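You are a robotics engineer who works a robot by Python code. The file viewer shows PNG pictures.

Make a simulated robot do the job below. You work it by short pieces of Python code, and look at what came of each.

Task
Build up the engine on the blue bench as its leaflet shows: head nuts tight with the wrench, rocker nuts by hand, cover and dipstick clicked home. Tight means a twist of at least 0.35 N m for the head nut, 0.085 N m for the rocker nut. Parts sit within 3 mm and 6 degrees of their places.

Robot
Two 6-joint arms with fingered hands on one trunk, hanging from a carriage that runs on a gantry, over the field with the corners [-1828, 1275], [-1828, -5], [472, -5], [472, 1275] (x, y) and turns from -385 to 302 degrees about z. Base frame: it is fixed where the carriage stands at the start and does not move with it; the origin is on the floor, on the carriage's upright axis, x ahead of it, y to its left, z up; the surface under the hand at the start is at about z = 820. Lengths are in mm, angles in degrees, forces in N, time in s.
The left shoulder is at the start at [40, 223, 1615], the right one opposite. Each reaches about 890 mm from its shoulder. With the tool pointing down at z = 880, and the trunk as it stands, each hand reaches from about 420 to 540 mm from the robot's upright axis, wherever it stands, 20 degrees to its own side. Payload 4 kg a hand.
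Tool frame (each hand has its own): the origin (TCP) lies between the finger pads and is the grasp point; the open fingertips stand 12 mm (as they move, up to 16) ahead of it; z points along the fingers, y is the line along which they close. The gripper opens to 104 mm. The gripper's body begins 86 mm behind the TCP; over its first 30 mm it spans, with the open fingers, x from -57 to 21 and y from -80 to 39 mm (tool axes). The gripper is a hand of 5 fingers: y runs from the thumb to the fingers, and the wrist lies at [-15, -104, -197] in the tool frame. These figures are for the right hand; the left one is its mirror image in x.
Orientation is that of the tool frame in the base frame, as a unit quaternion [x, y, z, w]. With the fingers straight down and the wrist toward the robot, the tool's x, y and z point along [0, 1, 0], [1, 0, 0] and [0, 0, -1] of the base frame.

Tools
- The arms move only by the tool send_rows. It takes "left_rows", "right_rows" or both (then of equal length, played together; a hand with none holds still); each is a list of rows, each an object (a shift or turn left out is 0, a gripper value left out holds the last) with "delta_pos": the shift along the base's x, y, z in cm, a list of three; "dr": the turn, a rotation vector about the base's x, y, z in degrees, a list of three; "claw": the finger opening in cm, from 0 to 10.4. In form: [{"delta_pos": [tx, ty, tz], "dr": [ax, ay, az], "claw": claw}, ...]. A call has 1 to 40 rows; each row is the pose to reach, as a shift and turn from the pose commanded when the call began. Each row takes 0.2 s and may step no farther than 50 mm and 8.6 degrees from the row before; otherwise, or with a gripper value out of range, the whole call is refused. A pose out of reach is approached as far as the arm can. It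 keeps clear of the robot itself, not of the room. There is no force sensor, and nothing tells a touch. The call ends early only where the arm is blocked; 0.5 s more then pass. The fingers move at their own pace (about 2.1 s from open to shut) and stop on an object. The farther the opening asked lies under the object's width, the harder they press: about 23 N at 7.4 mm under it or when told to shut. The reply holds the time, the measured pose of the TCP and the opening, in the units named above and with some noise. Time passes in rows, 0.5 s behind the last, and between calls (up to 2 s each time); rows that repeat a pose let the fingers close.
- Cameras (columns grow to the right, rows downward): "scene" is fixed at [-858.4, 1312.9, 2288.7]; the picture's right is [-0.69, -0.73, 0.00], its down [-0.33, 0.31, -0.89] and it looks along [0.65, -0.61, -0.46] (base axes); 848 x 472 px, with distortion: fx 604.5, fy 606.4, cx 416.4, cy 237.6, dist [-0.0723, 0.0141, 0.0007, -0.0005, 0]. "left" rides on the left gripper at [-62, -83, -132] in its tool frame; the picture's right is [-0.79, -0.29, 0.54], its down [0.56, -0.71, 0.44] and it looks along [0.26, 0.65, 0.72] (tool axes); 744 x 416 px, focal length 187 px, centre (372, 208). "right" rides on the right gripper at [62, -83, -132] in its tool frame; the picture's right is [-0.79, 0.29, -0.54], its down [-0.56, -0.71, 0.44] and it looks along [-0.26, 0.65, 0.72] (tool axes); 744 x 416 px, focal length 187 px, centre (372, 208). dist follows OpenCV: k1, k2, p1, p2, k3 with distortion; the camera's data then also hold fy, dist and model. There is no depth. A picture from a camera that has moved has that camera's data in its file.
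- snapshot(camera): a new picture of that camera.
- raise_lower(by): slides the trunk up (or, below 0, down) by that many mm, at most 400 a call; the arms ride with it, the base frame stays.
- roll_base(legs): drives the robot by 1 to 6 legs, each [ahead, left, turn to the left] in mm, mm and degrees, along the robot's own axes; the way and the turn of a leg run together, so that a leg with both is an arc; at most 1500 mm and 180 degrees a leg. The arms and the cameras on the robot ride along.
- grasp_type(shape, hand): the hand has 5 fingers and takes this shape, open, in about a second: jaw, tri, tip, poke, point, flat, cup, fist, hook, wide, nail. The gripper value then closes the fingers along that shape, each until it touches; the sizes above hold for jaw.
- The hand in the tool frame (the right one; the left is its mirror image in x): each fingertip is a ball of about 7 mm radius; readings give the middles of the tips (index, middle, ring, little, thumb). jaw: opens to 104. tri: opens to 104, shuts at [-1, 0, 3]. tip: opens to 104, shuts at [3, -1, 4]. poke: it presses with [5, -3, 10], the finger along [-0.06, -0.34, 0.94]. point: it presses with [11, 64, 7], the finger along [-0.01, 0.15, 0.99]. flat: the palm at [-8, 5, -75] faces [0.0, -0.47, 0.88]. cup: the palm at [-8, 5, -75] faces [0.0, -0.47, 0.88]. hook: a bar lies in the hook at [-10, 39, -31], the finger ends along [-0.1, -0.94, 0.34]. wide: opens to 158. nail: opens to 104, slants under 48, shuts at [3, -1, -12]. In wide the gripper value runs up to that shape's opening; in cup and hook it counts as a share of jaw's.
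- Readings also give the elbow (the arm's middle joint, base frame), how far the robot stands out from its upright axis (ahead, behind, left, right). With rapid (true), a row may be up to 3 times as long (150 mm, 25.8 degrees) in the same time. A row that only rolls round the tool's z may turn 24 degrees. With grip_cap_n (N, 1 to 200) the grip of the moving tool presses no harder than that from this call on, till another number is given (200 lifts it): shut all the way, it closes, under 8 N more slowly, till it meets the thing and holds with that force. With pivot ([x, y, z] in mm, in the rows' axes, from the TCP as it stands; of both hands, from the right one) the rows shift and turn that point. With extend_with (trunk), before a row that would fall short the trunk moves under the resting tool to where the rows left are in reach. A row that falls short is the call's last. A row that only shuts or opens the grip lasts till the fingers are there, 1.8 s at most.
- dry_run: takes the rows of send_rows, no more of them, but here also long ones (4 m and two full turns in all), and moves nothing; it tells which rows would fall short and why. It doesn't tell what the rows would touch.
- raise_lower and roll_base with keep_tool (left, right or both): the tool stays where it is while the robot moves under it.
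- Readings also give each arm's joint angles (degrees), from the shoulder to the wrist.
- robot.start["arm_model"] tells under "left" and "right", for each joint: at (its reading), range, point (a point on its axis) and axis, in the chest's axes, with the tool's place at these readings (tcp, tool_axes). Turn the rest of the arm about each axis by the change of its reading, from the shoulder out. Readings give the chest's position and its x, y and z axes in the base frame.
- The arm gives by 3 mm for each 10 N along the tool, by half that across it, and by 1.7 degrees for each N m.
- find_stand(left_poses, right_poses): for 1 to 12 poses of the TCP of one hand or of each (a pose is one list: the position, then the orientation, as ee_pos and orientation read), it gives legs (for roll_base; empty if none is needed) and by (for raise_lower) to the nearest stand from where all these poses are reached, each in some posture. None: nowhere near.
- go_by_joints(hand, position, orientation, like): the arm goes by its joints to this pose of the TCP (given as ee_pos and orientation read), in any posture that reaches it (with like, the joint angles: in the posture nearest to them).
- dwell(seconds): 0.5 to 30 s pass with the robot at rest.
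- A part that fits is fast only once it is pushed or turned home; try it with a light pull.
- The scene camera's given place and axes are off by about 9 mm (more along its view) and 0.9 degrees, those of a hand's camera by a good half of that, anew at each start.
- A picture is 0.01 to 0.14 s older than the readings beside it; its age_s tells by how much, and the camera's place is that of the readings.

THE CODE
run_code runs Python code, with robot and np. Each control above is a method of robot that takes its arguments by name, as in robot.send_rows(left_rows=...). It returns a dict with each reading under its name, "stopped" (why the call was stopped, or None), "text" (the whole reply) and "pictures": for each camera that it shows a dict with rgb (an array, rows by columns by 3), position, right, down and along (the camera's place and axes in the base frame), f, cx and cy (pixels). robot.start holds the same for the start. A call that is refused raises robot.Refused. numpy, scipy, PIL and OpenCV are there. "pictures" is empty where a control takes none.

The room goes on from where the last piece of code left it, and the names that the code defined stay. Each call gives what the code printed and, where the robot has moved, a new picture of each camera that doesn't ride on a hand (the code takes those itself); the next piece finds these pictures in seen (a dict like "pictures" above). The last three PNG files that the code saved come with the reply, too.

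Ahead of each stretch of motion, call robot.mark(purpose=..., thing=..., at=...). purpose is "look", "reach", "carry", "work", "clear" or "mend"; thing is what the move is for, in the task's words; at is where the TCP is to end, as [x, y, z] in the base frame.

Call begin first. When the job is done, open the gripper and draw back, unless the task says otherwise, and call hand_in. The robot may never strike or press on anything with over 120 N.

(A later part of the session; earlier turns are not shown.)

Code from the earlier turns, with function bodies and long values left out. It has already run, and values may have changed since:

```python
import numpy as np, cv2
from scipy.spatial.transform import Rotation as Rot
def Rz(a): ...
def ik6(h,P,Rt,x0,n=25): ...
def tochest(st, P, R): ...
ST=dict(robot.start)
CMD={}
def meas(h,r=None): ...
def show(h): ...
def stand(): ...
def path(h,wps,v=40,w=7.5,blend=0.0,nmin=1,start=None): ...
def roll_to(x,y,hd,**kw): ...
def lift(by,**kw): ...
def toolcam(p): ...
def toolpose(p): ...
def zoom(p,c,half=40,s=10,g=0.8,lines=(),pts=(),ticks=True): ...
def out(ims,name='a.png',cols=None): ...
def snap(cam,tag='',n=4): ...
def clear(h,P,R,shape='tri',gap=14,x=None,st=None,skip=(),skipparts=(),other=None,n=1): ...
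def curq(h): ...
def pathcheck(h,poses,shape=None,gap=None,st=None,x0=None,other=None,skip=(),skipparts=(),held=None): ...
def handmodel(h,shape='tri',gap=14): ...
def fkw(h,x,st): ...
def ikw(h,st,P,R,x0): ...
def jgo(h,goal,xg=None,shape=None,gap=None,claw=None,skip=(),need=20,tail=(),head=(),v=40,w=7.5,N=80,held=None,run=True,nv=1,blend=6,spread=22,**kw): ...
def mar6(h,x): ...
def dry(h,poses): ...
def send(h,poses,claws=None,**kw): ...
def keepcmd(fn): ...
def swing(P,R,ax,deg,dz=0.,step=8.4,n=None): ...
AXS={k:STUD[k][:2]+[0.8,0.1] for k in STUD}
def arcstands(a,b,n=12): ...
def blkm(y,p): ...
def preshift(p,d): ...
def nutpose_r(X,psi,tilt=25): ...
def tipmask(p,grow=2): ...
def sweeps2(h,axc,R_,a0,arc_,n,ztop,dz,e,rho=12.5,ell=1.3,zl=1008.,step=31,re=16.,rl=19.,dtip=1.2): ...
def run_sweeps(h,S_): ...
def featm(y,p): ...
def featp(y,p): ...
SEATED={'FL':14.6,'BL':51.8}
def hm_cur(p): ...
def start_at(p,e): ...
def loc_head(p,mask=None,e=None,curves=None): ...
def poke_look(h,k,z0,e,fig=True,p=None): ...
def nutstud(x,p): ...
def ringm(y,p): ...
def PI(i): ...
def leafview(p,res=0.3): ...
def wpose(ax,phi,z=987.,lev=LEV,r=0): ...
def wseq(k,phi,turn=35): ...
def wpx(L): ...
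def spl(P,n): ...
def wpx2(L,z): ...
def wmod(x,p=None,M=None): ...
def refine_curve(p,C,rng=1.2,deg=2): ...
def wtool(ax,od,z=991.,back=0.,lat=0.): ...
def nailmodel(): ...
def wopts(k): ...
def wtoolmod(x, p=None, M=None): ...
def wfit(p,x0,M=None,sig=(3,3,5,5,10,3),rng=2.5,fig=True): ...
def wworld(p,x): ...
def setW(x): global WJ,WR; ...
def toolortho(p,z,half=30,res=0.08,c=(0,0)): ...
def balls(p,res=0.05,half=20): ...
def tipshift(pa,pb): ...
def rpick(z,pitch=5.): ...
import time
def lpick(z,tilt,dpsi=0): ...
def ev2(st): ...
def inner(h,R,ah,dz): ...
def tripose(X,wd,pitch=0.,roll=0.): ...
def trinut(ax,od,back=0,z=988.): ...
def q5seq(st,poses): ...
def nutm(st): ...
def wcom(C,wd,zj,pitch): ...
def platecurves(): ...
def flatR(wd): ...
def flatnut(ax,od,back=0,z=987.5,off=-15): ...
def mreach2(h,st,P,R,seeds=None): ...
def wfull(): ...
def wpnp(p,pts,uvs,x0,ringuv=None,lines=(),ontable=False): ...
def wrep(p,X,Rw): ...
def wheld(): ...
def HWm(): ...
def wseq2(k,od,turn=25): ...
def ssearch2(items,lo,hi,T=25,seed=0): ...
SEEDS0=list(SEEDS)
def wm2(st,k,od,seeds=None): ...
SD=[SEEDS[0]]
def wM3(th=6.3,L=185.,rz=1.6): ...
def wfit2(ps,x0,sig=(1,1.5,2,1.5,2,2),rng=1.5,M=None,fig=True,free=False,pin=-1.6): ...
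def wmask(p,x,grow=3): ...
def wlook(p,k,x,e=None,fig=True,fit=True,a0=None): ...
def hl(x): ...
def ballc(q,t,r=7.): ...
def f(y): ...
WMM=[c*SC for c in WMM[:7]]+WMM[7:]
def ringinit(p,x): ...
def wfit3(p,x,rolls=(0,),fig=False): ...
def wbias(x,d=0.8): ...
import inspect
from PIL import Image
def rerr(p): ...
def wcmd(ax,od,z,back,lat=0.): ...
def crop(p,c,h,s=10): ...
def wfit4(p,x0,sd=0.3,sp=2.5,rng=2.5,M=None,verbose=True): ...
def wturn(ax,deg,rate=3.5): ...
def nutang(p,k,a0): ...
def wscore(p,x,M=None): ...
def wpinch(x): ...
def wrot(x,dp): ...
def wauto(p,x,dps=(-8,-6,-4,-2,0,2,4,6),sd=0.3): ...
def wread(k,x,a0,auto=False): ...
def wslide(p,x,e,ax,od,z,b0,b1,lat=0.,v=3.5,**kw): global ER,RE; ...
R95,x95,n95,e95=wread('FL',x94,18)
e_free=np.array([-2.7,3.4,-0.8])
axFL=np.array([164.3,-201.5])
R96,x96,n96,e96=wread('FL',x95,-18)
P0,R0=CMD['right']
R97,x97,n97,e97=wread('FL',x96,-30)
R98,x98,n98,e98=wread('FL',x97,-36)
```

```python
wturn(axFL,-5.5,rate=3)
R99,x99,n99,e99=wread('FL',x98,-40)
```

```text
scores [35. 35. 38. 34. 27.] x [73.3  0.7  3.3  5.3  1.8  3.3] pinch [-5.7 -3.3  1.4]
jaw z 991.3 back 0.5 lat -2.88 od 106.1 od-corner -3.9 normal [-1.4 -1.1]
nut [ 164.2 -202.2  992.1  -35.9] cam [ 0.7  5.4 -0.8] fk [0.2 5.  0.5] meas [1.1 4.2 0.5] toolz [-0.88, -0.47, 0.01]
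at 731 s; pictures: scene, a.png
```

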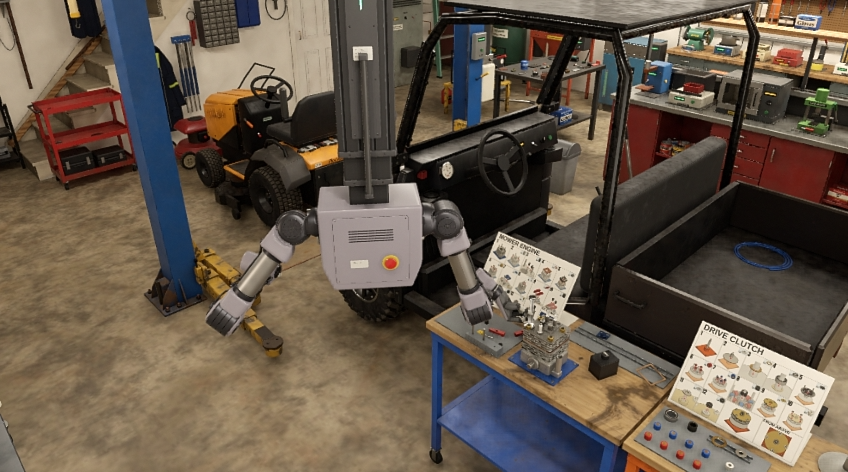

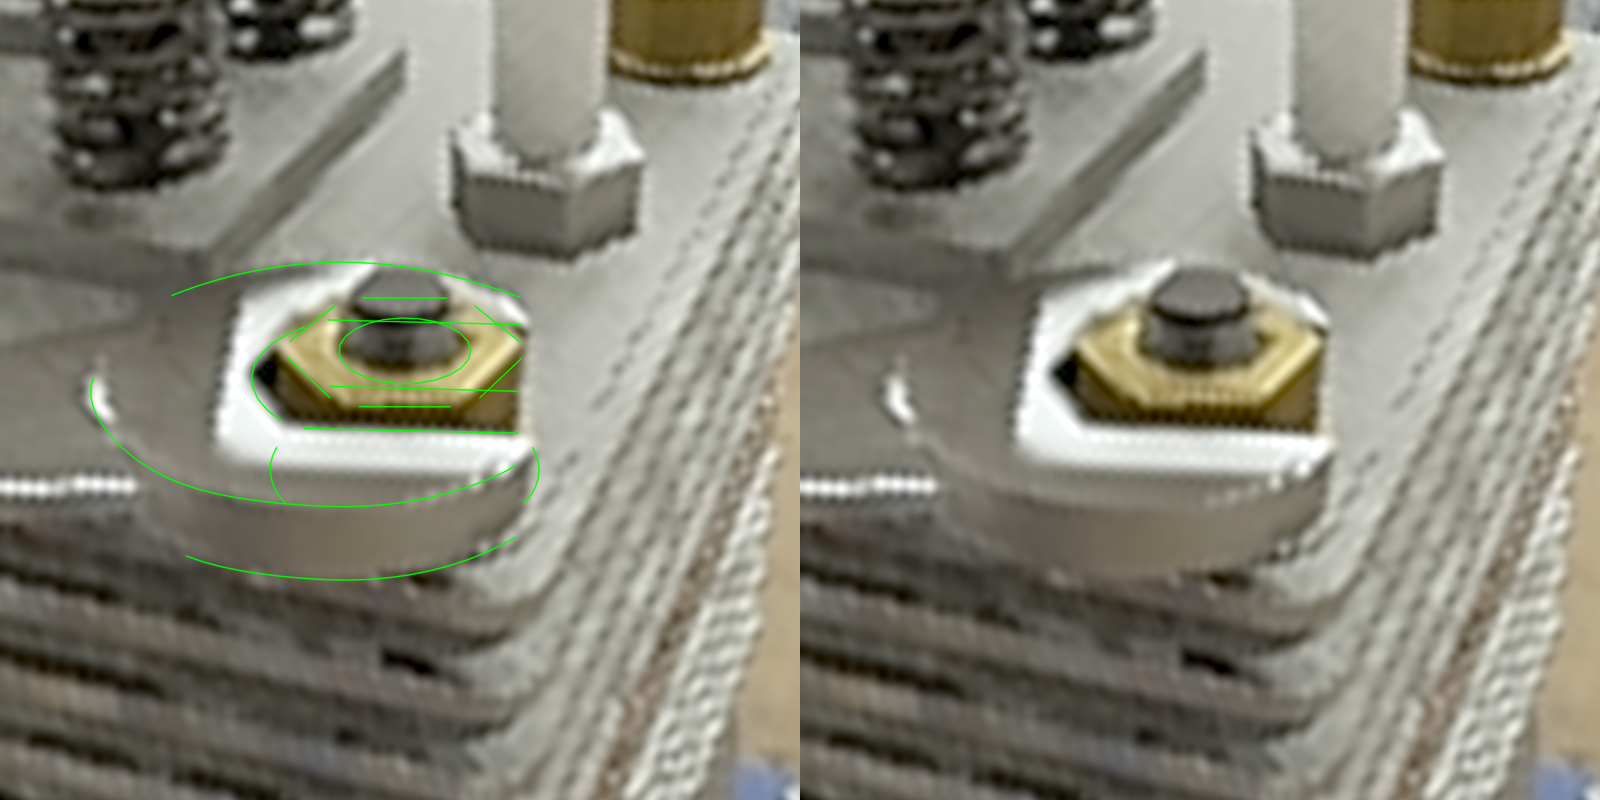

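```python
print(ST['t'],CMD['right'][0],meas('right')[0])
P0,R0=CMD['right']
ps1=swing(P0,R0,axFL-e_free[:2],7.0,step=4)
Pa,Ra=ps1[-1];ua=Rz(111)@[1,0,0]
ps2=path('right',[(Pa-ua*18+[0,0,1.5],Ra)],v=7,w=5,start=ps1[-1])
print(pathcheck('right',[(P+e_free,R) for P,R in ps1+ps2],'tri',0)['clear'])
robot.mark(purpose='clear',thing='wrench off the front-left head nut',at=[float(v) for v in ps2[-1][0]])
r=send('right',ps1+ps2)
R100,x100,n100,e100=wread('FL',np.r_[74,2,2,5.7,1.5,0.5],-38,auto=True)
print('give by camera',(e99-e100)@toolpose(R99)[1],'by joints',(R99['fk']-R100['fk'])@toolpose(R99)[1])
print(SEEDS0,SD)
```

```text
730.9 [ 203.9 -269.9  985.7] [ 205.  -265.7  986.2]
(11.3, 'head', 'indextip', 0)
scores [28. 29. 29. 40. 41. 30. 28. 23.] x [73.3  1.3  2.9  5.4 -0.3  1.9] pinch [-5.7 -3.   3. ]
jaw z 991.6 back 18.2 lat -0.69 od 111.8 od-corner 4.6 normal [0.7 0.3]
nut [ 164.4 -201.9  992.   -42.7] cam [-2.1  4.8 -1.4] fk [-2.   4.4 -0.3] meas [-1.5  3.4 -0.9] toolz [-0.82, -0.57, 0.01]
give by camera [-0.7 -0.7 -2.7] by joints [-0.4 -0.8 -2.2]
[array([  0.,  40.,  90., -60., -80., 150.]), array([ 0., 40., 90., 60., 80.,  0.]), array([   0.,   40.,   90., -100.,   70., -100.]), array([   0.,   40.,   90.,  100.,  -70., -150.]), array([   0.,   40.,   90.,    0., -100.,  120.]), array([  0.,  40.,  90.,  90., -90.,  90.])] [array([-35.,  25.,  92., -35., -66., -75.])]
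at 733 s; pictures: scene, a.png
```

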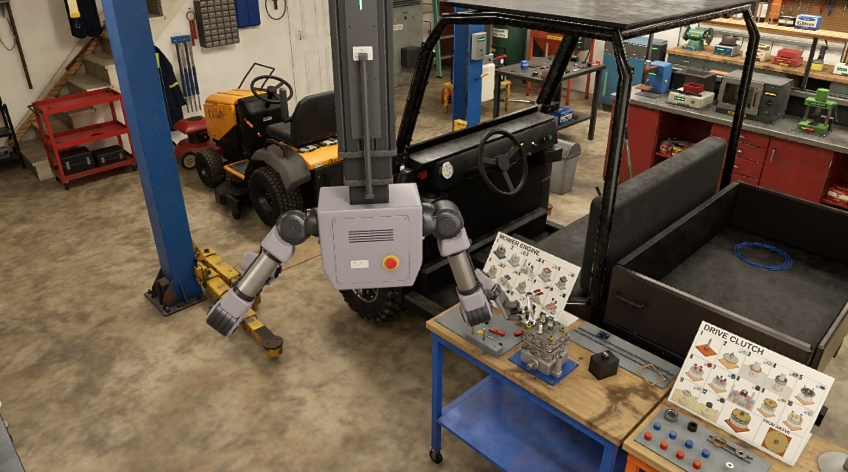

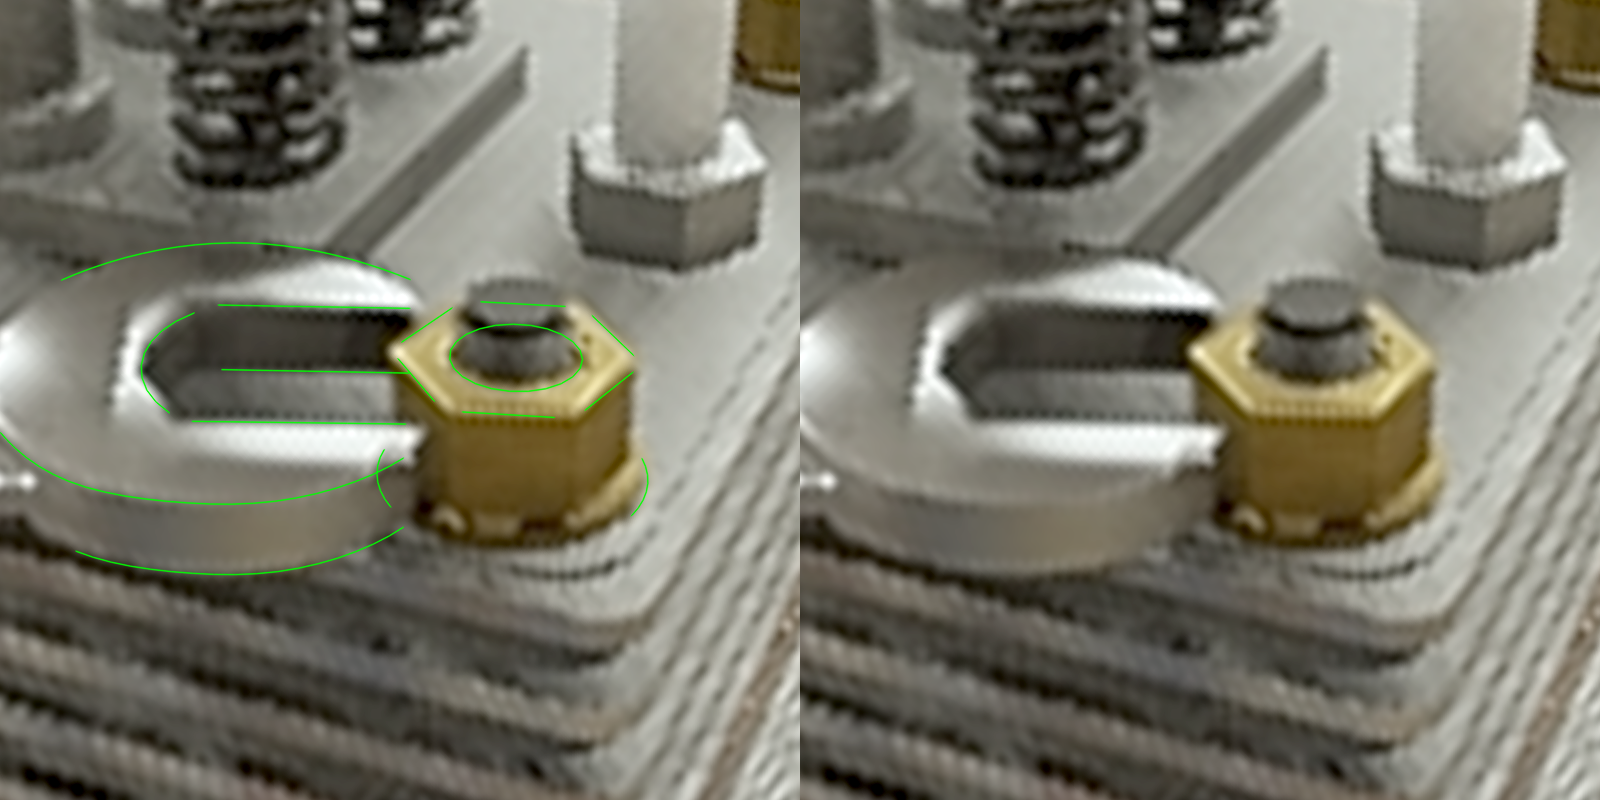

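```python
SEATED['FL']=17.3;setW(wbias(x100,0.5));xg=wbias(x100,0.5)
def wm3(st_,k,od,turn,seeds):
    ps=[wtool(AXS[k],od,back=24)]+[wtool(AXS[k],od-d) for d in np.linspace(0,turn,4)]
    best=(-99,None)
    for s0 in seeds:
        x,e=ik6('right',*tochest(st_,*ps[2]),s0,30)
        if e>0.5:
            if -min(e,200)/5-10>best[0]: best=(-min(e,200)/5-10,x)
            continue
        m=99
        for seq in ([2,1,0],[3,4]):
            y=x
            for i in seq:
                y,e=ik6('right',*tochest(st_,*ps[i]),y,20);m=min(m,min(mar6('right',y),abs(y[4])-12,(y[2]-20)/2) if e<0.5 else -min(e,45)/5)
        if m>best[0]: best=(m,x)
    return best
def ssearch3(items,seeds,lo,hi,T=25,seed=0,init=()):
    rng=np.random.default_rng(seed);lo=np.array(lo,float);hi=np.array(hi,float);res=[];t0=time.time();init=list(init)
    while time.time()-t0<T:
        if init: s_=np.array(init.pop(),float)
        else: s_=rng.uniform(lo,hi) if time.time()-t0<T*0.35 else np.clip(sorted(res,key=lambda r:-r[0])[rng.integers(3)][1]+rng.normal(size=4)*(hi-lo)*0.05,lo,hi)
        ms=[];xs=[]
        for k,od,tn in items:
            m,x=wm3(tuple(s_),k,od,tn,seeds);ms.append(m);xs.append(x.round().astype(int).tolist())
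        res.append((min(ms),s_,np.round(ms),xs))
    res.sort(key=lambda r:-r[0])
    for r in res[:2]: print(items,len(res),round(r[0],1),r[1].round(),r[2],r[3])
    return res
F2=[np.array([-7,34,78,86,-89,60.])];F1=[np.array([-35.,25,92,-35,-66,-75])]
lo=(-700,0,-170,1350);hi=(470,600,100,1627)
for it in ([('BR',12.5,66)],[('BR',-12,66)],[('FR',-13.8,66)],[('FR',-73.8,66)]):
    ssearch3(it,F2,lo,hi,T=10,init=[(-5,191,-42,1537)])
```

```text
[('BR', 12.5, 66)] 810 21.5 [-162.    8.    1. 1614.] [21.] [[-25, 32, 75, 92, -74, 49]]
[('BR', 12.5, 66)] 810 21.4 [-129.    0.   -1. 1627.] [21.] [[-25, 29, 74, 89, -75, 46]]
[('BR', -12, 66)] 1008 22.3 [  -8.   21.  -26. 1627.] [22.] [[-27, 25, 79, 84, -74, 49]]
[('BR', -12, 66)] 1008 22.2 [ -10.   32.  -26. 1622.] [22.] [[-27, 27, 79, 86, -74, 50]]
[('FR', -13.8, 66)] 1136 22.5 [ -27.  110.  -26. 1627.] [23.] [[-25, 25, 78, 85, -74, 51]]
[('FR', -13.8, 66)] 1136 22.4 [ -18.   79.  -28. 1627.] [22.] [[-27, 22, 82, 81, -74, 52]]
[('FR', -73.8, 66)] 921 22.9 [ 227.  219.  -73. 1486.] [23.] [[-29, 43, 106, 95, -60, 84]]
[('FR', -73.8, 66)] 921 22.5 [ 229.  208.  -73. 1491.] [22.] [[-30, 42, 106, 95, -60, 83]]
at 733 s; pictures: none, as the robot has not moved
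```

```python
lo=(-900,0,-170,1350);hi=(470,600,200,1627)
for it in ([('BR',12.5,66)],[('BR',-12,66)],[('FR',-73.8,66)],[('FR',-104,64)]):
    ssearch3(it,F1,lo,hi,T=10)
print([ (j['range']) for j in robot.start['arm_model']['right']['joints']] if 'joints' in robot.start['arm_model']['right'] else robot.start['arm_model']['right'].keys())
```

```text
[('BR', 12.5, 66)] 942 19.7 [  59.   49.  -14. 1627.] [20.] [[-29, 33, 65, 88, -81, 28]]
[('BR', 12.5, 66)] 942 19.0 [  -7.   69.   -9. 1617.] [19.] [[-27, 35, 66, 93, -81, 32]]
[('BR', -12, 66)] 744 20.6 [-154.    8.  -21. 1487.] [21.] [[-28, 31, 90, -92, 71, -118]]
[('BR', -12, 66)] 744 20.2 [-182.    7.  -19. 1491.] [20.] [[-25, 29, 88, -93, 71, -117]]
[('FR', -73.8, 66)] 746 20.7 [ 233.   87.  -86. 1529.] [21.] [[-28, 28, 81, -93, 73, -128]]
[('FR', -73.8, 66)] 746 20.5 [ 230.  109.  -85. 1540.] [20.] [[-25, 27, 77, -93, 73, -129]]
[('FR', -104, 64)] 1212 22.7 [-439.  104.   45. 1551.] [23.] [[-31, 15, 84, -52, -54, -74]]
[('FR', -104, 64)] 1212 22.5 [-414.   83.   48. 1573.] [22.] [[-32, 11, 81, -57, -54, -68]]
dict_keys(['at', 'range', 'point', 'axis', 'slides', 'tcp', 'tool_axes'])
at 733 s; pictures: none, as the robot has not moved
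```

```python
lo=(-300,40,-60,1450);hi=(200,300,20,1605)
res=ssearch3([('BR',12.5,66),('FR',-13.8,66)],F2,lo,hi,T=20,init=[(-100,40,-8,1600)])
SC=tuple(res[0][1].round())
for k,od in (('BR',12.5),('FR',-13.8)):
    ps=[wtool(AXS[k],od,back=24)]+[wtool(AXS[k],od-d) for d in np.arange(0,67,6)]
    x0=ikw('right',SC,*ps[0],F2[0]);print(k,x0.round(),pathcheck('right',ps,'tri',0,st=SC,x0=x0))
    print([pathcheck('right',[q],'tri',0,st=SC,x0=x0)['clear'][:3] for q in ps[::2]])
```

```text
[('BR', 12.5, 66), ('FR', -13.8, 66)] 1234 13.4 [ -30.   42.  -14. 1605.] [13. 13.] [[-24, 32, 76, 85, -84, 41], [-43, 24, 93, 90, -58, 54]]
[('BR', 12.5, 66), ('FR', -13.8, 66)] 1234 13.3 [ -32.   44.  -14. 1605.] [13. 13.] [[-24, 33, 75, 85, -85, 41], [-42, 24, 92, 90, -58, 55]]
BR [ -14.   29.   68.   67. -100.   28.] {'margin': 13.7, 'clear': (22.8, 'head', 'index', 1), 'jump': 6, 'n': 13, 'x': array([-45.6,  29.1,  89.1, 109.1, -44.9,  51.4])}
[(42.6, 'block', 'index'), (25.4, 'block', 'index'), (31.9, 'block', 'index'), (39.2, 'knob', 'palm'), (41.4, 'head', 'indextip'), (36.1, 'head', 'indextip'), (28.2, 'head', 'indextip')]
FR [-36.  26.  88.  81. -75.  47.] {'margin': 13.3, 'clear': (30.7, 'tube', 'index', 4), 'jump': 6, 'n': 13, 'x': array([-52.7,   7.1,  97. , 105. , -25.4,  52.9])}
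[(42.3, 'tube', 'index'), (31.3, 'tube', 'index'), (30.7, 'tube', 'index'), (32.3, 'tube', 'index'), (35.8, 'tube', 'index'), (36.7, 'head', 'index'), (36.8, 'head', 'index')]
at 733 s; pictures: none, as the robot has not moved
```

```python
SC=(-30.,42.,-14.,1605.)
def ridecheck2(h,x,sts,hmdl):
    w=(999,)
    for st_ in sts:
        c=clear(h,*fkw(h,x,st_),hmdl,x=x,st=st_)
        if c[0]<w[0]: w=c
    return w
hm_=handmodel('right','tri',0);hw_=wheld();HM=(np.vstack([hm_[0],hw_]),np.r_[hm_[1],['held']*len(hw_)])
s0=stand()
for dz,bk in ((100,60),(130,60),(160,40),(130,100)):
    G=wtool(AXS['BR'],12.5,991+dz,bk);xq=ikw('right',SC,*G,np.array([-14,29,68,67,-100,28.]))
    sts=arcstands((*s0[:3],SC[3]),SC,30)
    print(dz,bk,xq.round(),round(mar6('right',xq)),fkw('right',xq,s0)[0].round(),clear('right',*fkw('right',xq,s0),HM,x=xq,st=s0),ridecheck2('right',xq,sts,HM),ridecheck2('left',curq('left'),sts,handmodel('left','tip',0)))
print(curq('right'))
```

```text
100 60 [-35.  49.  96.  90. -92.  41.] 23 [209.  12. 974.] (27.7, 'nutFL', 'wrist') (21.8, 'plug', 'index') (535.7, 'rods', 'indextip')
130 60 [-41.  57. 103.  97. -86.  44.] 25 [ 209.   12. 1004.] (53.3, 'nutFL', 'wrist') (44.1, 'rstudR', 'palm') (535.7, 'rods', 'indextip')
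160 40 [-43.  64. 108. 103. -82.  48.] 23 [ 228.    8. 1034.] (82.0, 'nutFL', 'wrist') (64.9, 'rstudR', 'index') (535.7, 'rods', 'indextip')
130 100 [-48.  62. 102. 101. -80.  38.] 18 [ 170.   20. 1004.] (39.2, 'plug', 'wrist') (63.4, 'plug', 'index') (535.7, 'rods', 'indextip')
[ -6.2  17.9  77.6 -31.7 -92.6 -72.3]
at 733 s; pictures: none, as the robot has not moved
```

```python
G=wtool(AXS['BR'],12.5,991+160,40);xq=ikw('right',SC,*G,np.array([-14,29,68,67,-100,28.]));goal=fkw('right',xq,s0)
P0,R0=CMD['right'];ua=Rz(111.8)@[1,0,0]
head=[(P0-ua*10+[0,0,8],R0),(P0-ua*14+[15,0,70],R0)]
ps=jgo('right',goal,xg=xq,shape=HM,head=head,need=45,run=False,v=35,w=7.5,N=100,skip=())
print(len(ps),dry('right',ps[:40]))
x=curq('right')
for P,R in ps[::2]:
    x=ikw('right',s0,P,R,x);print(P.round(),'y',R[:,1].round(1),'z',R[:,2].round(1),x.round(),clear('right',P,R,HM,x=x,st=s0))
```

```text
plan (2.299999999999997, (47.3, 'rstudL', 'held'), 1) {'margin': 8.3, 'clear': (14.4, 'nutBL', 'held', 0), 'jump': 9, 'n': 25, 'x': array([-43.1,  64. , 108.4, 102.7, -81.6,  47.8])}
25 (True, 'every row is in reach')
[ 223. -291. 1000.] y [-0.1  0.1 -1. ] z [-0.8 -0.6  0. ] [ -4.  19.  78. -31. -94. -74.] (14.4, 'nutBL', 'held')
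[ 237. -300. 1059.] y [-0.   0.1 -1. ] z [-0.8 -0.6 -0. ] [  -3.   22.   88.  -28. -103.  -77.] (47.6, 'rstudL', 'held')
[ 236. -325. 1070.] y [ 0.2 -0.  -1. ] z [-0.9 -0.4 -0.1] [  -1.   28.   90.  -15. -104.  -66.] (51.0, 'rstudL', 'held')
[ 240. -345. 1083.] y [ 0.3 -0.1 -0.9] z [-0.9 -0.3 -0.3] [   2.   35.   92.    0. -106.  -53.] (65.6, 'nutBL', 'held')
[ 249. -354. 1098.] y [ 0.5 -0.2 -0.8] z [-0.9 -0.2 -0.5] [   3.   43.   94.   16. -106.  -39.] (87.6, 'leaf', 'held')
[ 263. -347. 1113.] y [ 0.6 -0.3 -0.8] z [-0.8  0.  -0.6] [   3.   50.   97.   34. -107.  -24.] (99.3, 'leaf', 'held')
[ 278. -318. 1121.] y [ 0.6 -0.3 -0.7] z [-0.7  0.2 -0.7] [   1.   57.  100.   52. -106.   -7.] (125.9, 'leaf', 'held')
[ 287. -270. 1116.] y [ 0.6 -0.3 -0.7] z [-0.6  0.5 -0.7] [  -4.   63.  102.   68. -103.    8.] (125.6, 'rstudL', 'held')
[ 289. -212. 1102.] y [ 0.5 -0.3 -0.8] z [-0.5  0.7 -0.6] [-11.  66. 104.  80. -99.  21.] (69.2, 'rstudL', 'held')
[ 282. -150. 1081.] y [ 0.4 -0.2 -0.9] z [-0.4  0.8 -0.4] [-19.  67. 106.  90. -95.  31.] (57.3, 'nutFL', 'held')
[ 266.  -87. 1060.] y [ 0.3 -0.2 -0.9] z [-0.3  0.9 -0.2] [-28.  66. 107.  96. -90.  39.] (74.9, 'nutFL', 'held')
[ 244.  -26. 1042.] y [ 0.2 -0.1 -1. ] z [-0.1  1.  -0.1] [-38.  65. 108. 101. -85.  45.] (73.9, 'nutFL', 'palm')
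[ 228.    8. 1034.] y [ 0.1  0.  -1. ] z [-0.  1. -0.] [-43.  64. 108. 103. -82.  48.] (82.0, 'nutFL', 'wrist')
at 733 s; pictures: scene
```

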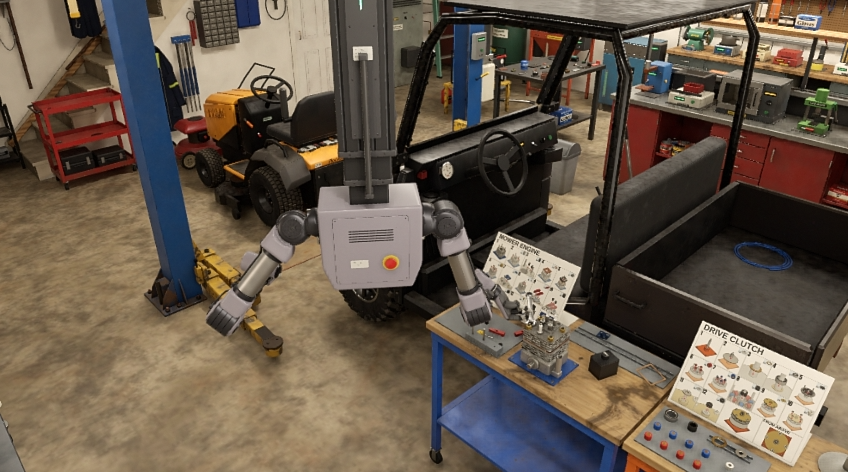

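```python
Pg=wtool(AXS['BR'],12.5,993,24)[0]
robot.mark(purpose='carry',thing='wrench to the back-right head nut',at=[float(v) for v in Pg])
r=send('right',ps);show('right')
R101=snap('right');x101=wauto(R101,x100)
q=toolcam(R101);out([zoom(q,(310,200),half=40,s=9,lines=[c for c,_ in wtoolmod(x101,None,WMM)]),zoom(q,(440,308),half=40,s=9,lines=[c for c,_ in wtoolmod(x101,None,WMM)])],'a.png')
if abs(wpinch(x101)[2]-3)<4 and abs(x101[3]-5.4)<5:
    keepcmd(lambda:lift(SC[3]-stand()[3]));keepcmd(lambda:roll_to(*SC[:3]));show('right');print(CMD['right'][0]-meas('right')[0])
```

```text
right t 738.2 P [ 227.1   10.  1034.1] err [-1.3  2.3  0.4] rerr [-0.1 -0.2  0.3] psi -82.6 tilt 89.7 gap 0.0 q [-44.2  64.9 109.1 103.1 -80.3  47.4]
scores [21. 20. 26. 32. 44. 44. 30. 25.] x [72.8  2.3  2.7  6.4 -2.3  2.8] pinch [-6.1 -3.5  1.7]
stand [ 380.2  333.1  -38.1 1604.9]
stand [ -29.6   43.8  -14.1 1604.4]
right t 743.1 P [ -38.2 -313.4 1145.9] err [-3.5  1.3  0.8] rerr [-0.  -0.4  0.4] psi -58.2 tilt 89.7 gap 0.0 q [-44.2  64.8 109.1 103.  -80.4  47.4]
[ 3.5 -1.3 -0.8]
at 743 s; pictures: scene, a.png
```

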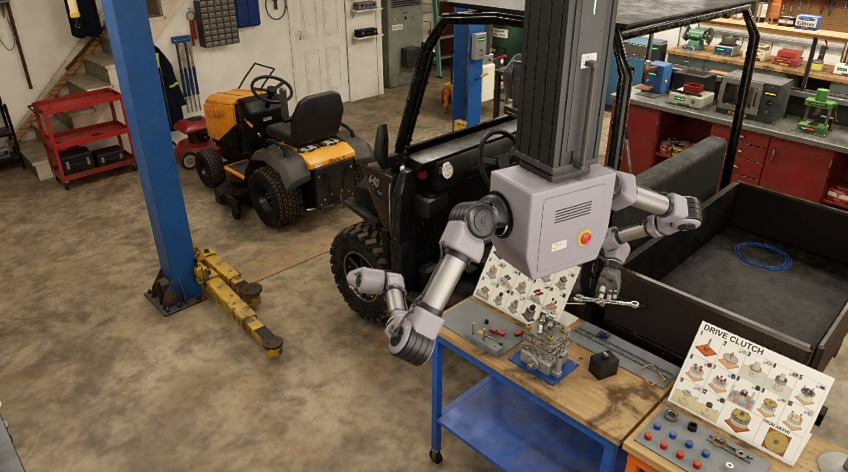

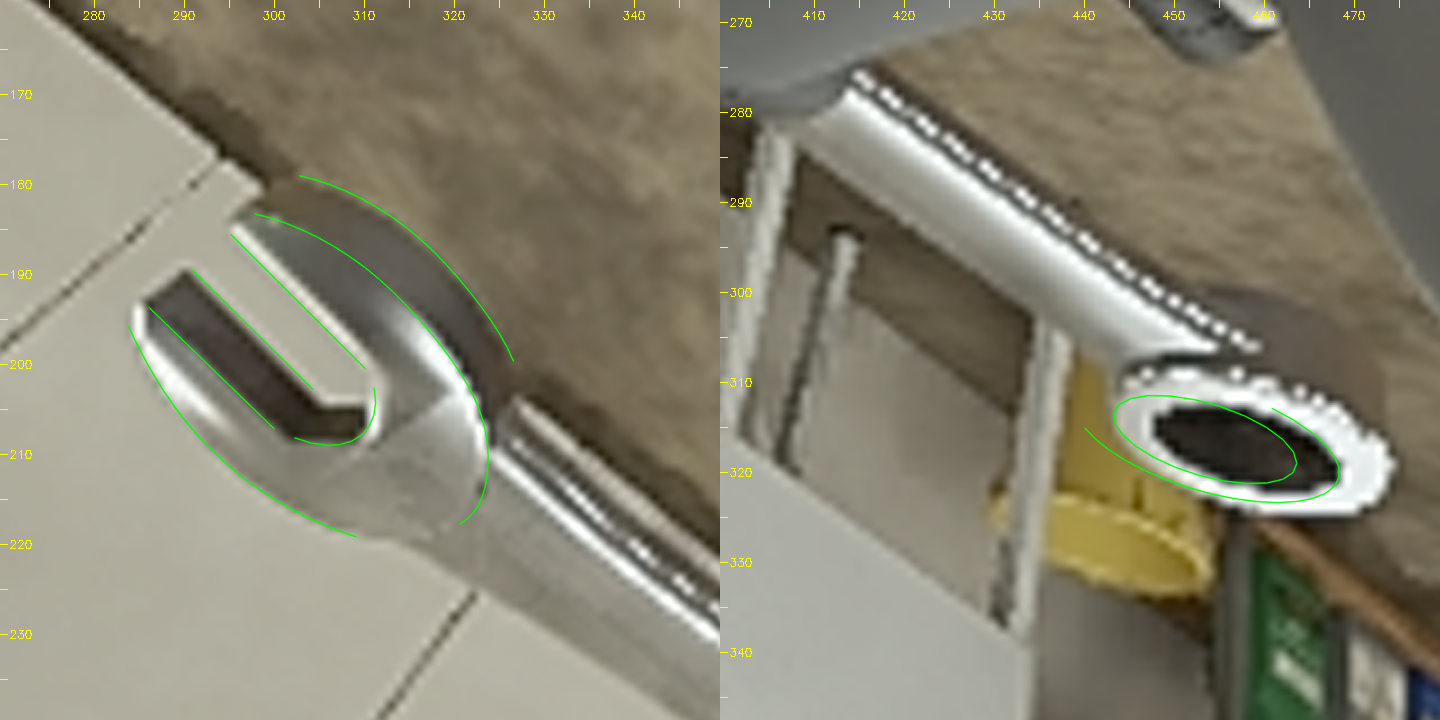

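```python
R102=snap('right');x102=wauto(R102,x101);xa=wfit3(R101,x101);xb2=wfit3(R102,x102);print(xa,xb2)
q=toolcam(R102);out([zoom(q,(310,200),half=40,s=9,lines=[c for c,_ in wtoolmod(xb2,None,WMM)]),zoom(q,(450,308),half=40,s=9,lines=[c for c,_ in wtoolmod(xb2,None,WMM)])],'a.png')
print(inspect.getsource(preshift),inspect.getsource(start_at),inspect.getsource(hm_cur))
Image.fromarray(R102['rgb']).resize((1488,832),Image.LANCZOS).save('b.png')
```

```text
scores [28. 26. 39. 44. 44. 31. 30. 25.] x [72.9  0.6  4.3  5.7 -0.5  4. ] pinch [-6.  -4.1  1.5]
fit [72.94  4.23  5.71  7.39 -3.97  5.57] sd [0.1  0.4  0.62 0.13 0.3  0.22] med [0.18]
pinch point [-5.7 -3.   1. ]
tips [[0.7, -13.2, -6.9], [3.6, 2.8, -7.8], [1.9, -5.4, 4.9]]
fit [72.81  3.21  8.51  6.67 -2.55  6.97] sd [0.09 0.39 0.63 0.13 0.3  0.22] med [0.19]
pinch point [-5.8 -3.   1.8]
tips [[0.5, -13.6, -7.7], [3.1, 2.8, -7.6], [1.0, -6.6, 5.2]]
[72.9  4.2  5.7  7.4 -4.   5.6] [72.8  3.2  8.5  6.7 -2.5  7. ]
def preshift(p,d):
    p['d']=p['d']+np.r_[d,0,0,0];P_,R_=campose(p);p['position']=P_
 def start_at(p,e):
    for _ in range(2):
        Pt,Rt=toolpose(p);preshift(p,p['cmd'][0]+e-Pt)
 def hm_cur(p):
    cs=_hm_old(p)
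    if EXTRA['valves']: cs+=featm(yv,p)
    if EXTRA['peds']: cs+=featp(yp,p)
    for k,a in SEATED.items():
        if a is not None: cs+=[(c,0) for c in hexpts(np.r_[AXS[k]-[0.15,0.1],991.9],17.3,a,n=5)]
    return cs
at 743 s; pictures: a.png, b.png
```

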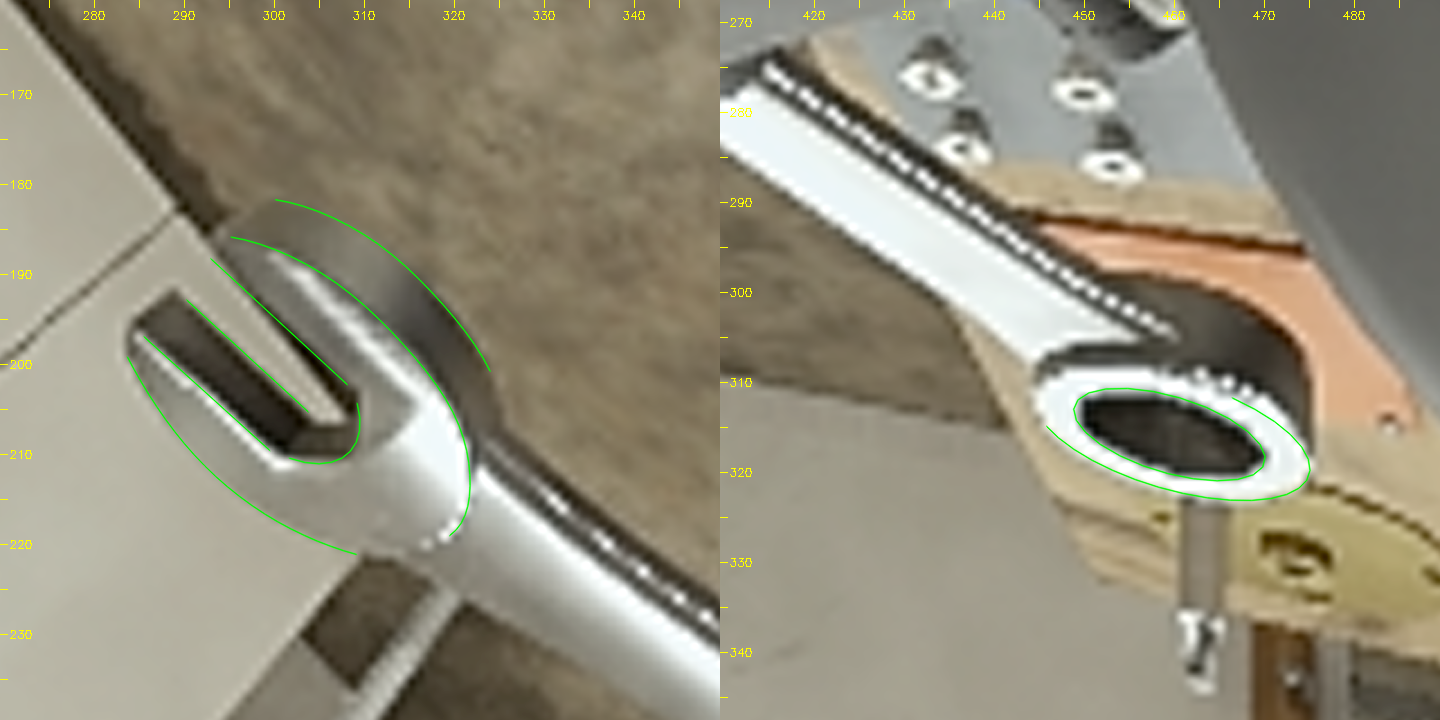

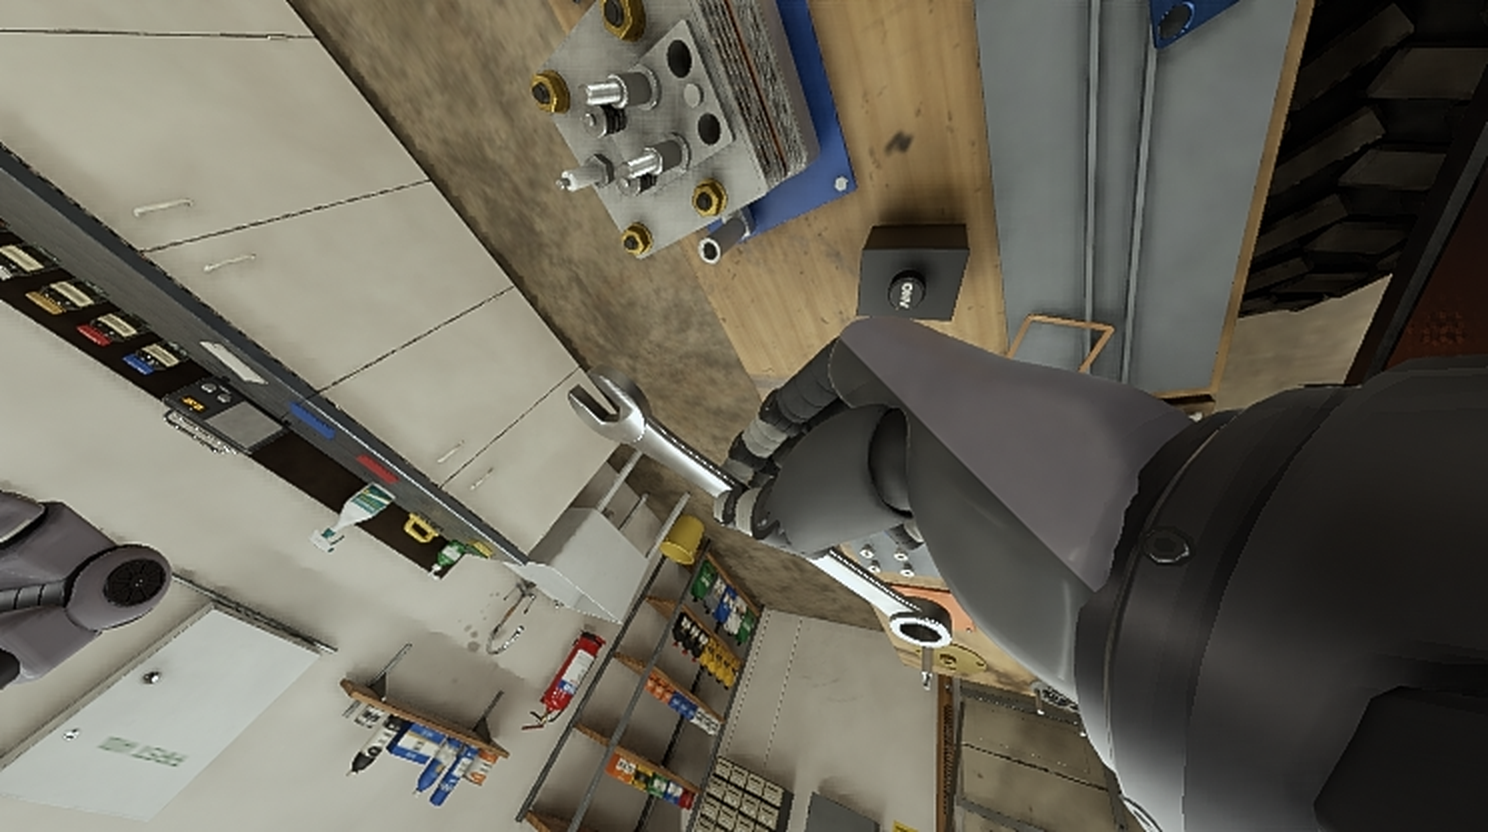

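```python
setW(xb2)
Pt,Rt=loc_head(R102,mask=wmask(R102,xb2),e=np.array([-3.5,1.3,0.]));ER=Pt-R102['cmd'][0];RE=rerr(R102);print(ER,np.degrees(Rot.from_matrix(RE).as_rotvec()))
axBR=AXS['BR'][:2]-[0.4,0.1]
w=[wcmd(axBR,12.5,1010,34),wcmd(axBR,12.5,995,27)]
ps=path('right',w,v=35,w=6,blend=5);ps=ps[:-1]+path('right',[w[-1]],v=8,start=ps[-2])
hw_=wheld();HM=(np.vstack([hm_[0],hw_]),np.r_[hm_[1],['held']*len(hw_)])
print(len(ps),dry('right',ps)[0],pathcheck('right',[(P+ER,R) for P,R in ps],HM),pathcheck('right',[(P+ER,R) for P,R in ps],'tri',0))
r=send('right',ps)
def wread(k,x,a0,auto=False,free=False):
    p=snap('right')
    x=wauto(p,x) if auto else wauto(p,x,dps=(-4,-2,0,2,4))
    import io,contextlib
    f=io.StringIO()
    with contextlib.redirect_stdout(f):
        y=ringinit(p,x);y=wfit4(p,y,rng=1.2,verbose=False);xf=wfit3(p,y)
        if wscore(p,y)>wscore(p,x)-1: x=y
        if free: x=xf
        x,n,e=wlook(p,k,x,fit=False,a0=a0)
    c=toolcam(p)['position'];print('x',x,'pinch',wpinch(x),'free depth',round(np.linalg.norm(xf[:3]-c)-np.linalg.norm(x[:3]-c),1))
    print(f.getvalue().split('\n')[-2]);Rt=toolpose(p)[1]
    n=nutang(p,k,a0);n=nutang(p,k,n[3])
    Pq,Rq=fkw('right',np.delete(p['q'],2),p['stand']);p['fk']=Pq-p['cmd'][0];p['ms']=p['meas'][0]-p['cmd'][0];p['e']=e
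    print('nut',n,'cam',e,'fk',p['fk'],'meas',p['ms'],'toolz',Rt[:,2].round(2).tolist())
    return p,x,n,e
R103,x103,n103,e103=wread('BR',xb2,42.5,auto=True)
```

```text
fit [ 0.03  0.08 -0.24  0.    0.02 -0.01] sd [0.3  0.3  0.35 0.07 0.06 0.05] n 267 / 328 med 0.19
tool by camera [ -36.8 -314.1 1145.9] minus reading [ 1.4 -0.7 -0. ] minus cmd [-2.1  0.6  0.8]
[-2.1  0.6  0.8] [ 0.2 -0.1  0.2]
8 True {'margin': 20.4, 'clear': (8.6, 'head', 'held', 7), 'jump': 9, 'n': 8, 'x': array([-18.8,  32.5,  72. ,  74. , -94.6,  30.6])} {'margin': 20.4, 'clear': (50.4, 'block', 'index', 7), 'jump': 9, 'n': 8, 'x': array([-18.8,  32.5,  72. ,  74. , -94.6,  30.6])}
scores [23. 26. 27. 44. 44. 30. 30. 28.] x [72.8  2.5  8.8  5.7 -3.7  7. ] pinch [-5.9 -2.5  2.1]
x [72.8  2.4  8.7  5.7 -3.6  6.9] pinch [-5.9 -2.5  2.1] free depth -0.5
jaw z 995.4 back 26.0 lat 0.77 od 12.5 od-corner -2.8 normal [-0.5 -1.7]
nut [  67.7 -273.8  991.7   45. ] cam [-1.7  0.9  0.1] fk [-1.7  2.3  1.1] meas [-3.1  1.2  0.7] toolz [-0.35, 0.94, -0.03]
at 746 s; pictures: scene, a.png
```

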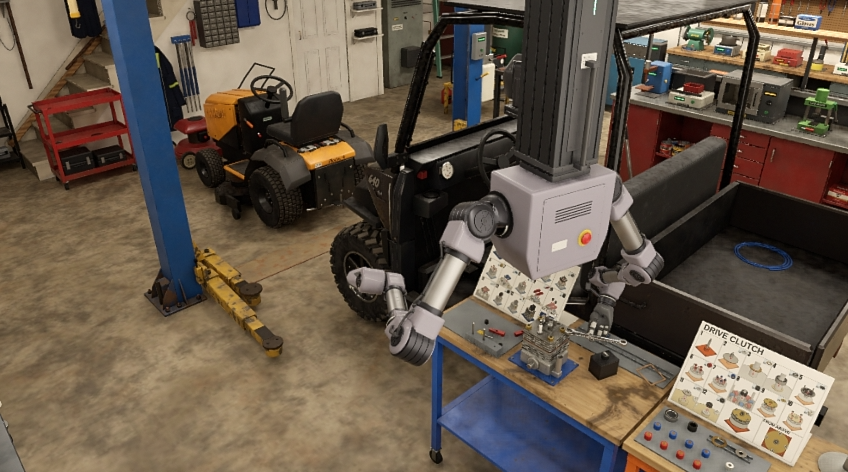

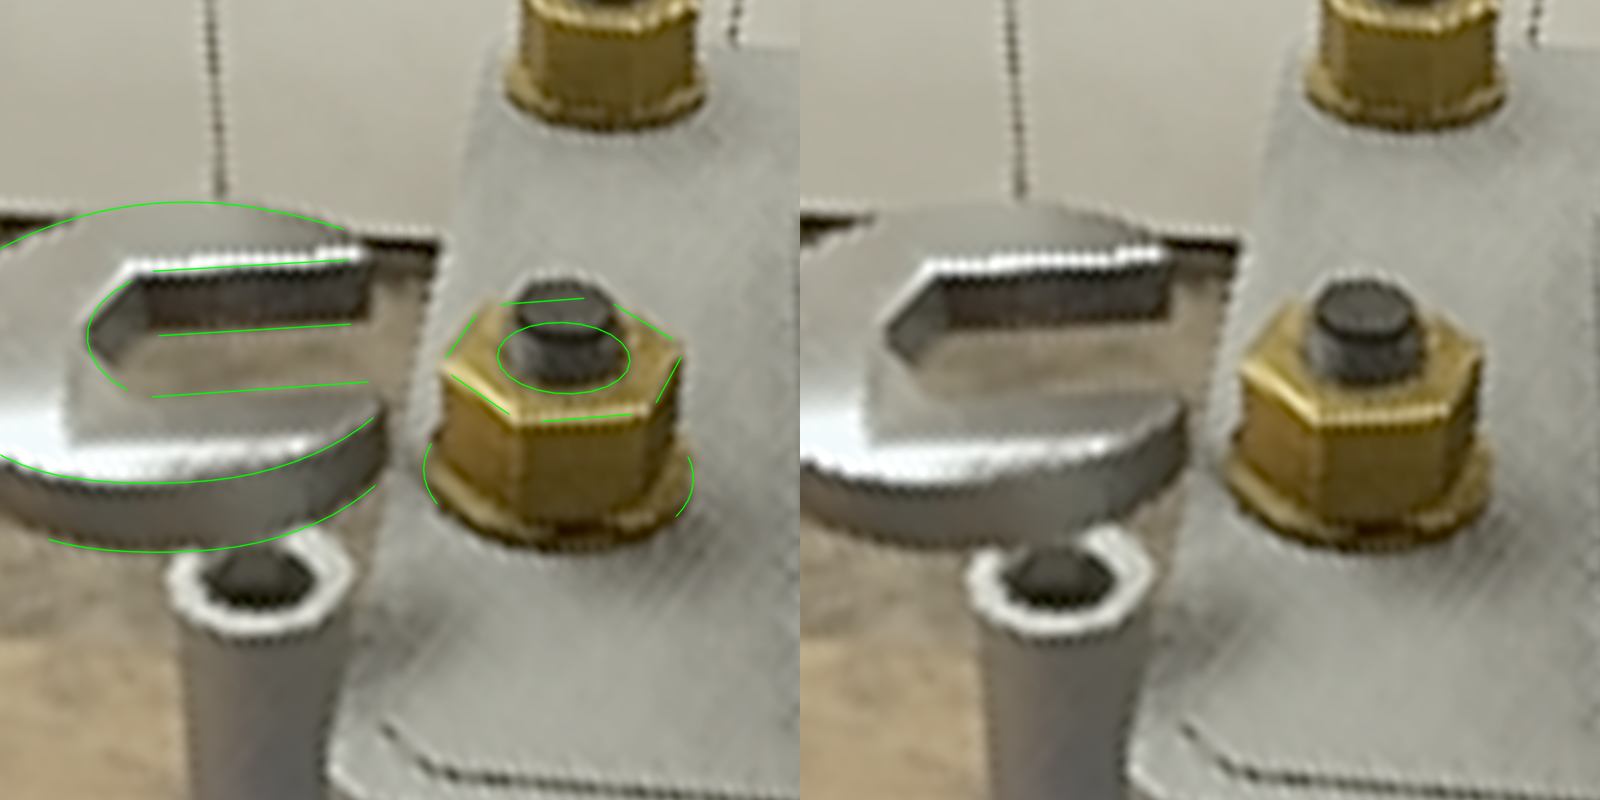

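```python
axBR=np.array([67.9,-273.7]);xs=wbias(x103,-0.3)
robot.mark(purpose='work',thing='wrench on the back-right head nut',at=[float(v) for v in wcmd(axBR,13.8,990.8,0)[0]])
r=wslide(R103,xs,e103,axBR,13.8,990.9,20,11.5,lat=-0.6,v=4)
R104,x104,n104,e104=wread('BR',xs,44)
```

```text
rows 6
scores [42. 45. 33. 31. 24.] x [72.  -0.4  8.5  3.5 -4.1  7. ] pinch [-6.8 -2.4  1.7]
x [72.  -0.5  8.4  3.5 -4.   7. ] pinch [-6.8 -2.4  1.6] free depth -0.5
jaw z 993.3 back 13.0 lat -0.55 od 14.0 od-corner 0.7 normal [-1.5 -1.4]
nut [  67.9 -273.6  991.8   41.5] cam [-2.   1.1  0. ] fk [-2.4  1.7  1. ] meas [-1.3  1.6  0.8] toolz [-0.37, 0.93, -0.05]
at 747 s; pictures: scene, a.png
```

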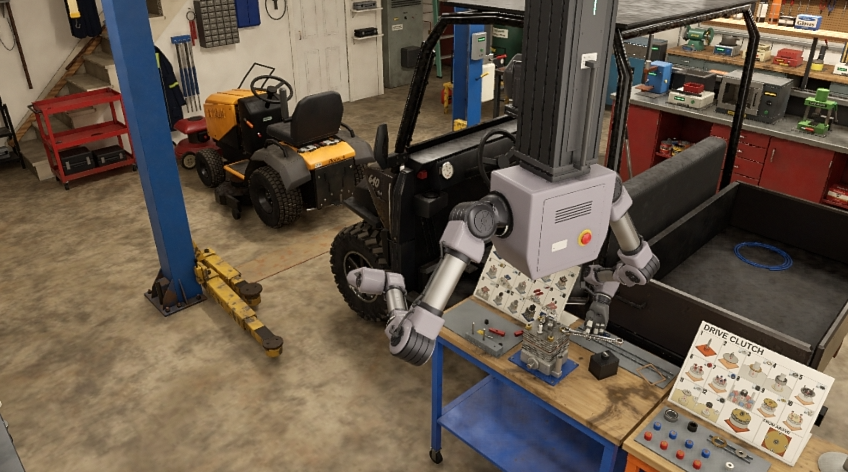

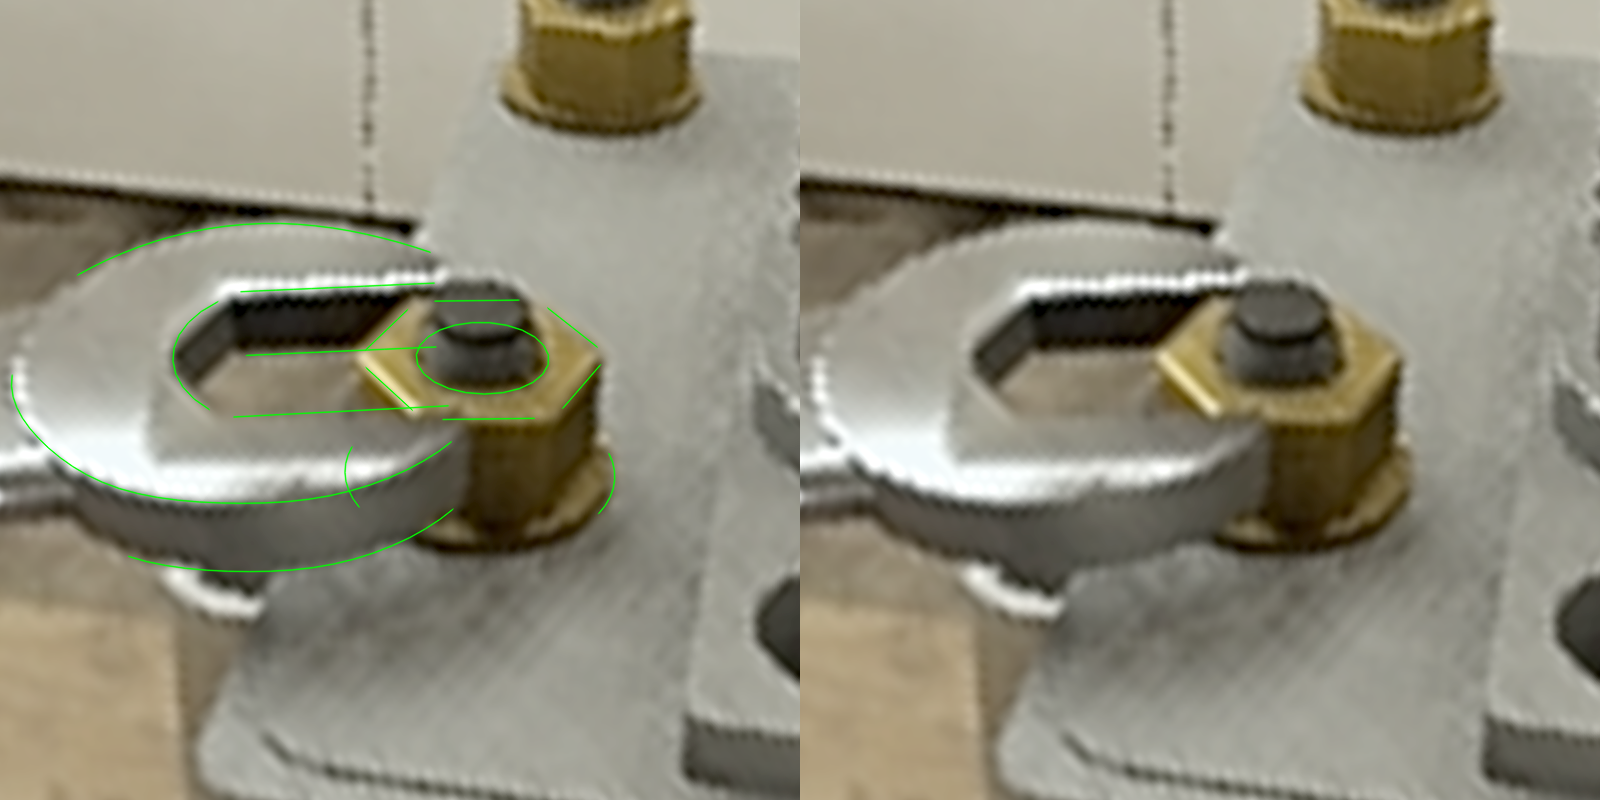

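```python
xs=wbias(x104,0.5)
r=wslide(R104,xs,e104,axBR,13.6,990.2,9,0.6,lat=-0.1,v=4)
R105,x105,n105,e105=wread('BR',xs,43)
```

```text
rows 5
scores [27. 38. 41. 30. 28.] x [72.1 -1.3  9.2  2.8 -3.5  7.3] pinch [-6.7 -2.3  1.9]
x [72.1 -1.5  9.   2.8 -3.4  7.3] pinch [-6.7 -2.3  1.8] free depth -0.9
jaw z 991.6 back 1.3 lat -1.19 od 14.0 od-corner 1.0 normal [-1.2  0.6]
nut [  67.6 -273.9  991.8   46.8] cam [-2.2 -0.3  0.2] fk [-3.2  2.2  0.7] meas [-3.3  0.8  1.8] toolz [-0.37, 0.93, -0.07]
at 749 s; pictures: scene, a.png
```

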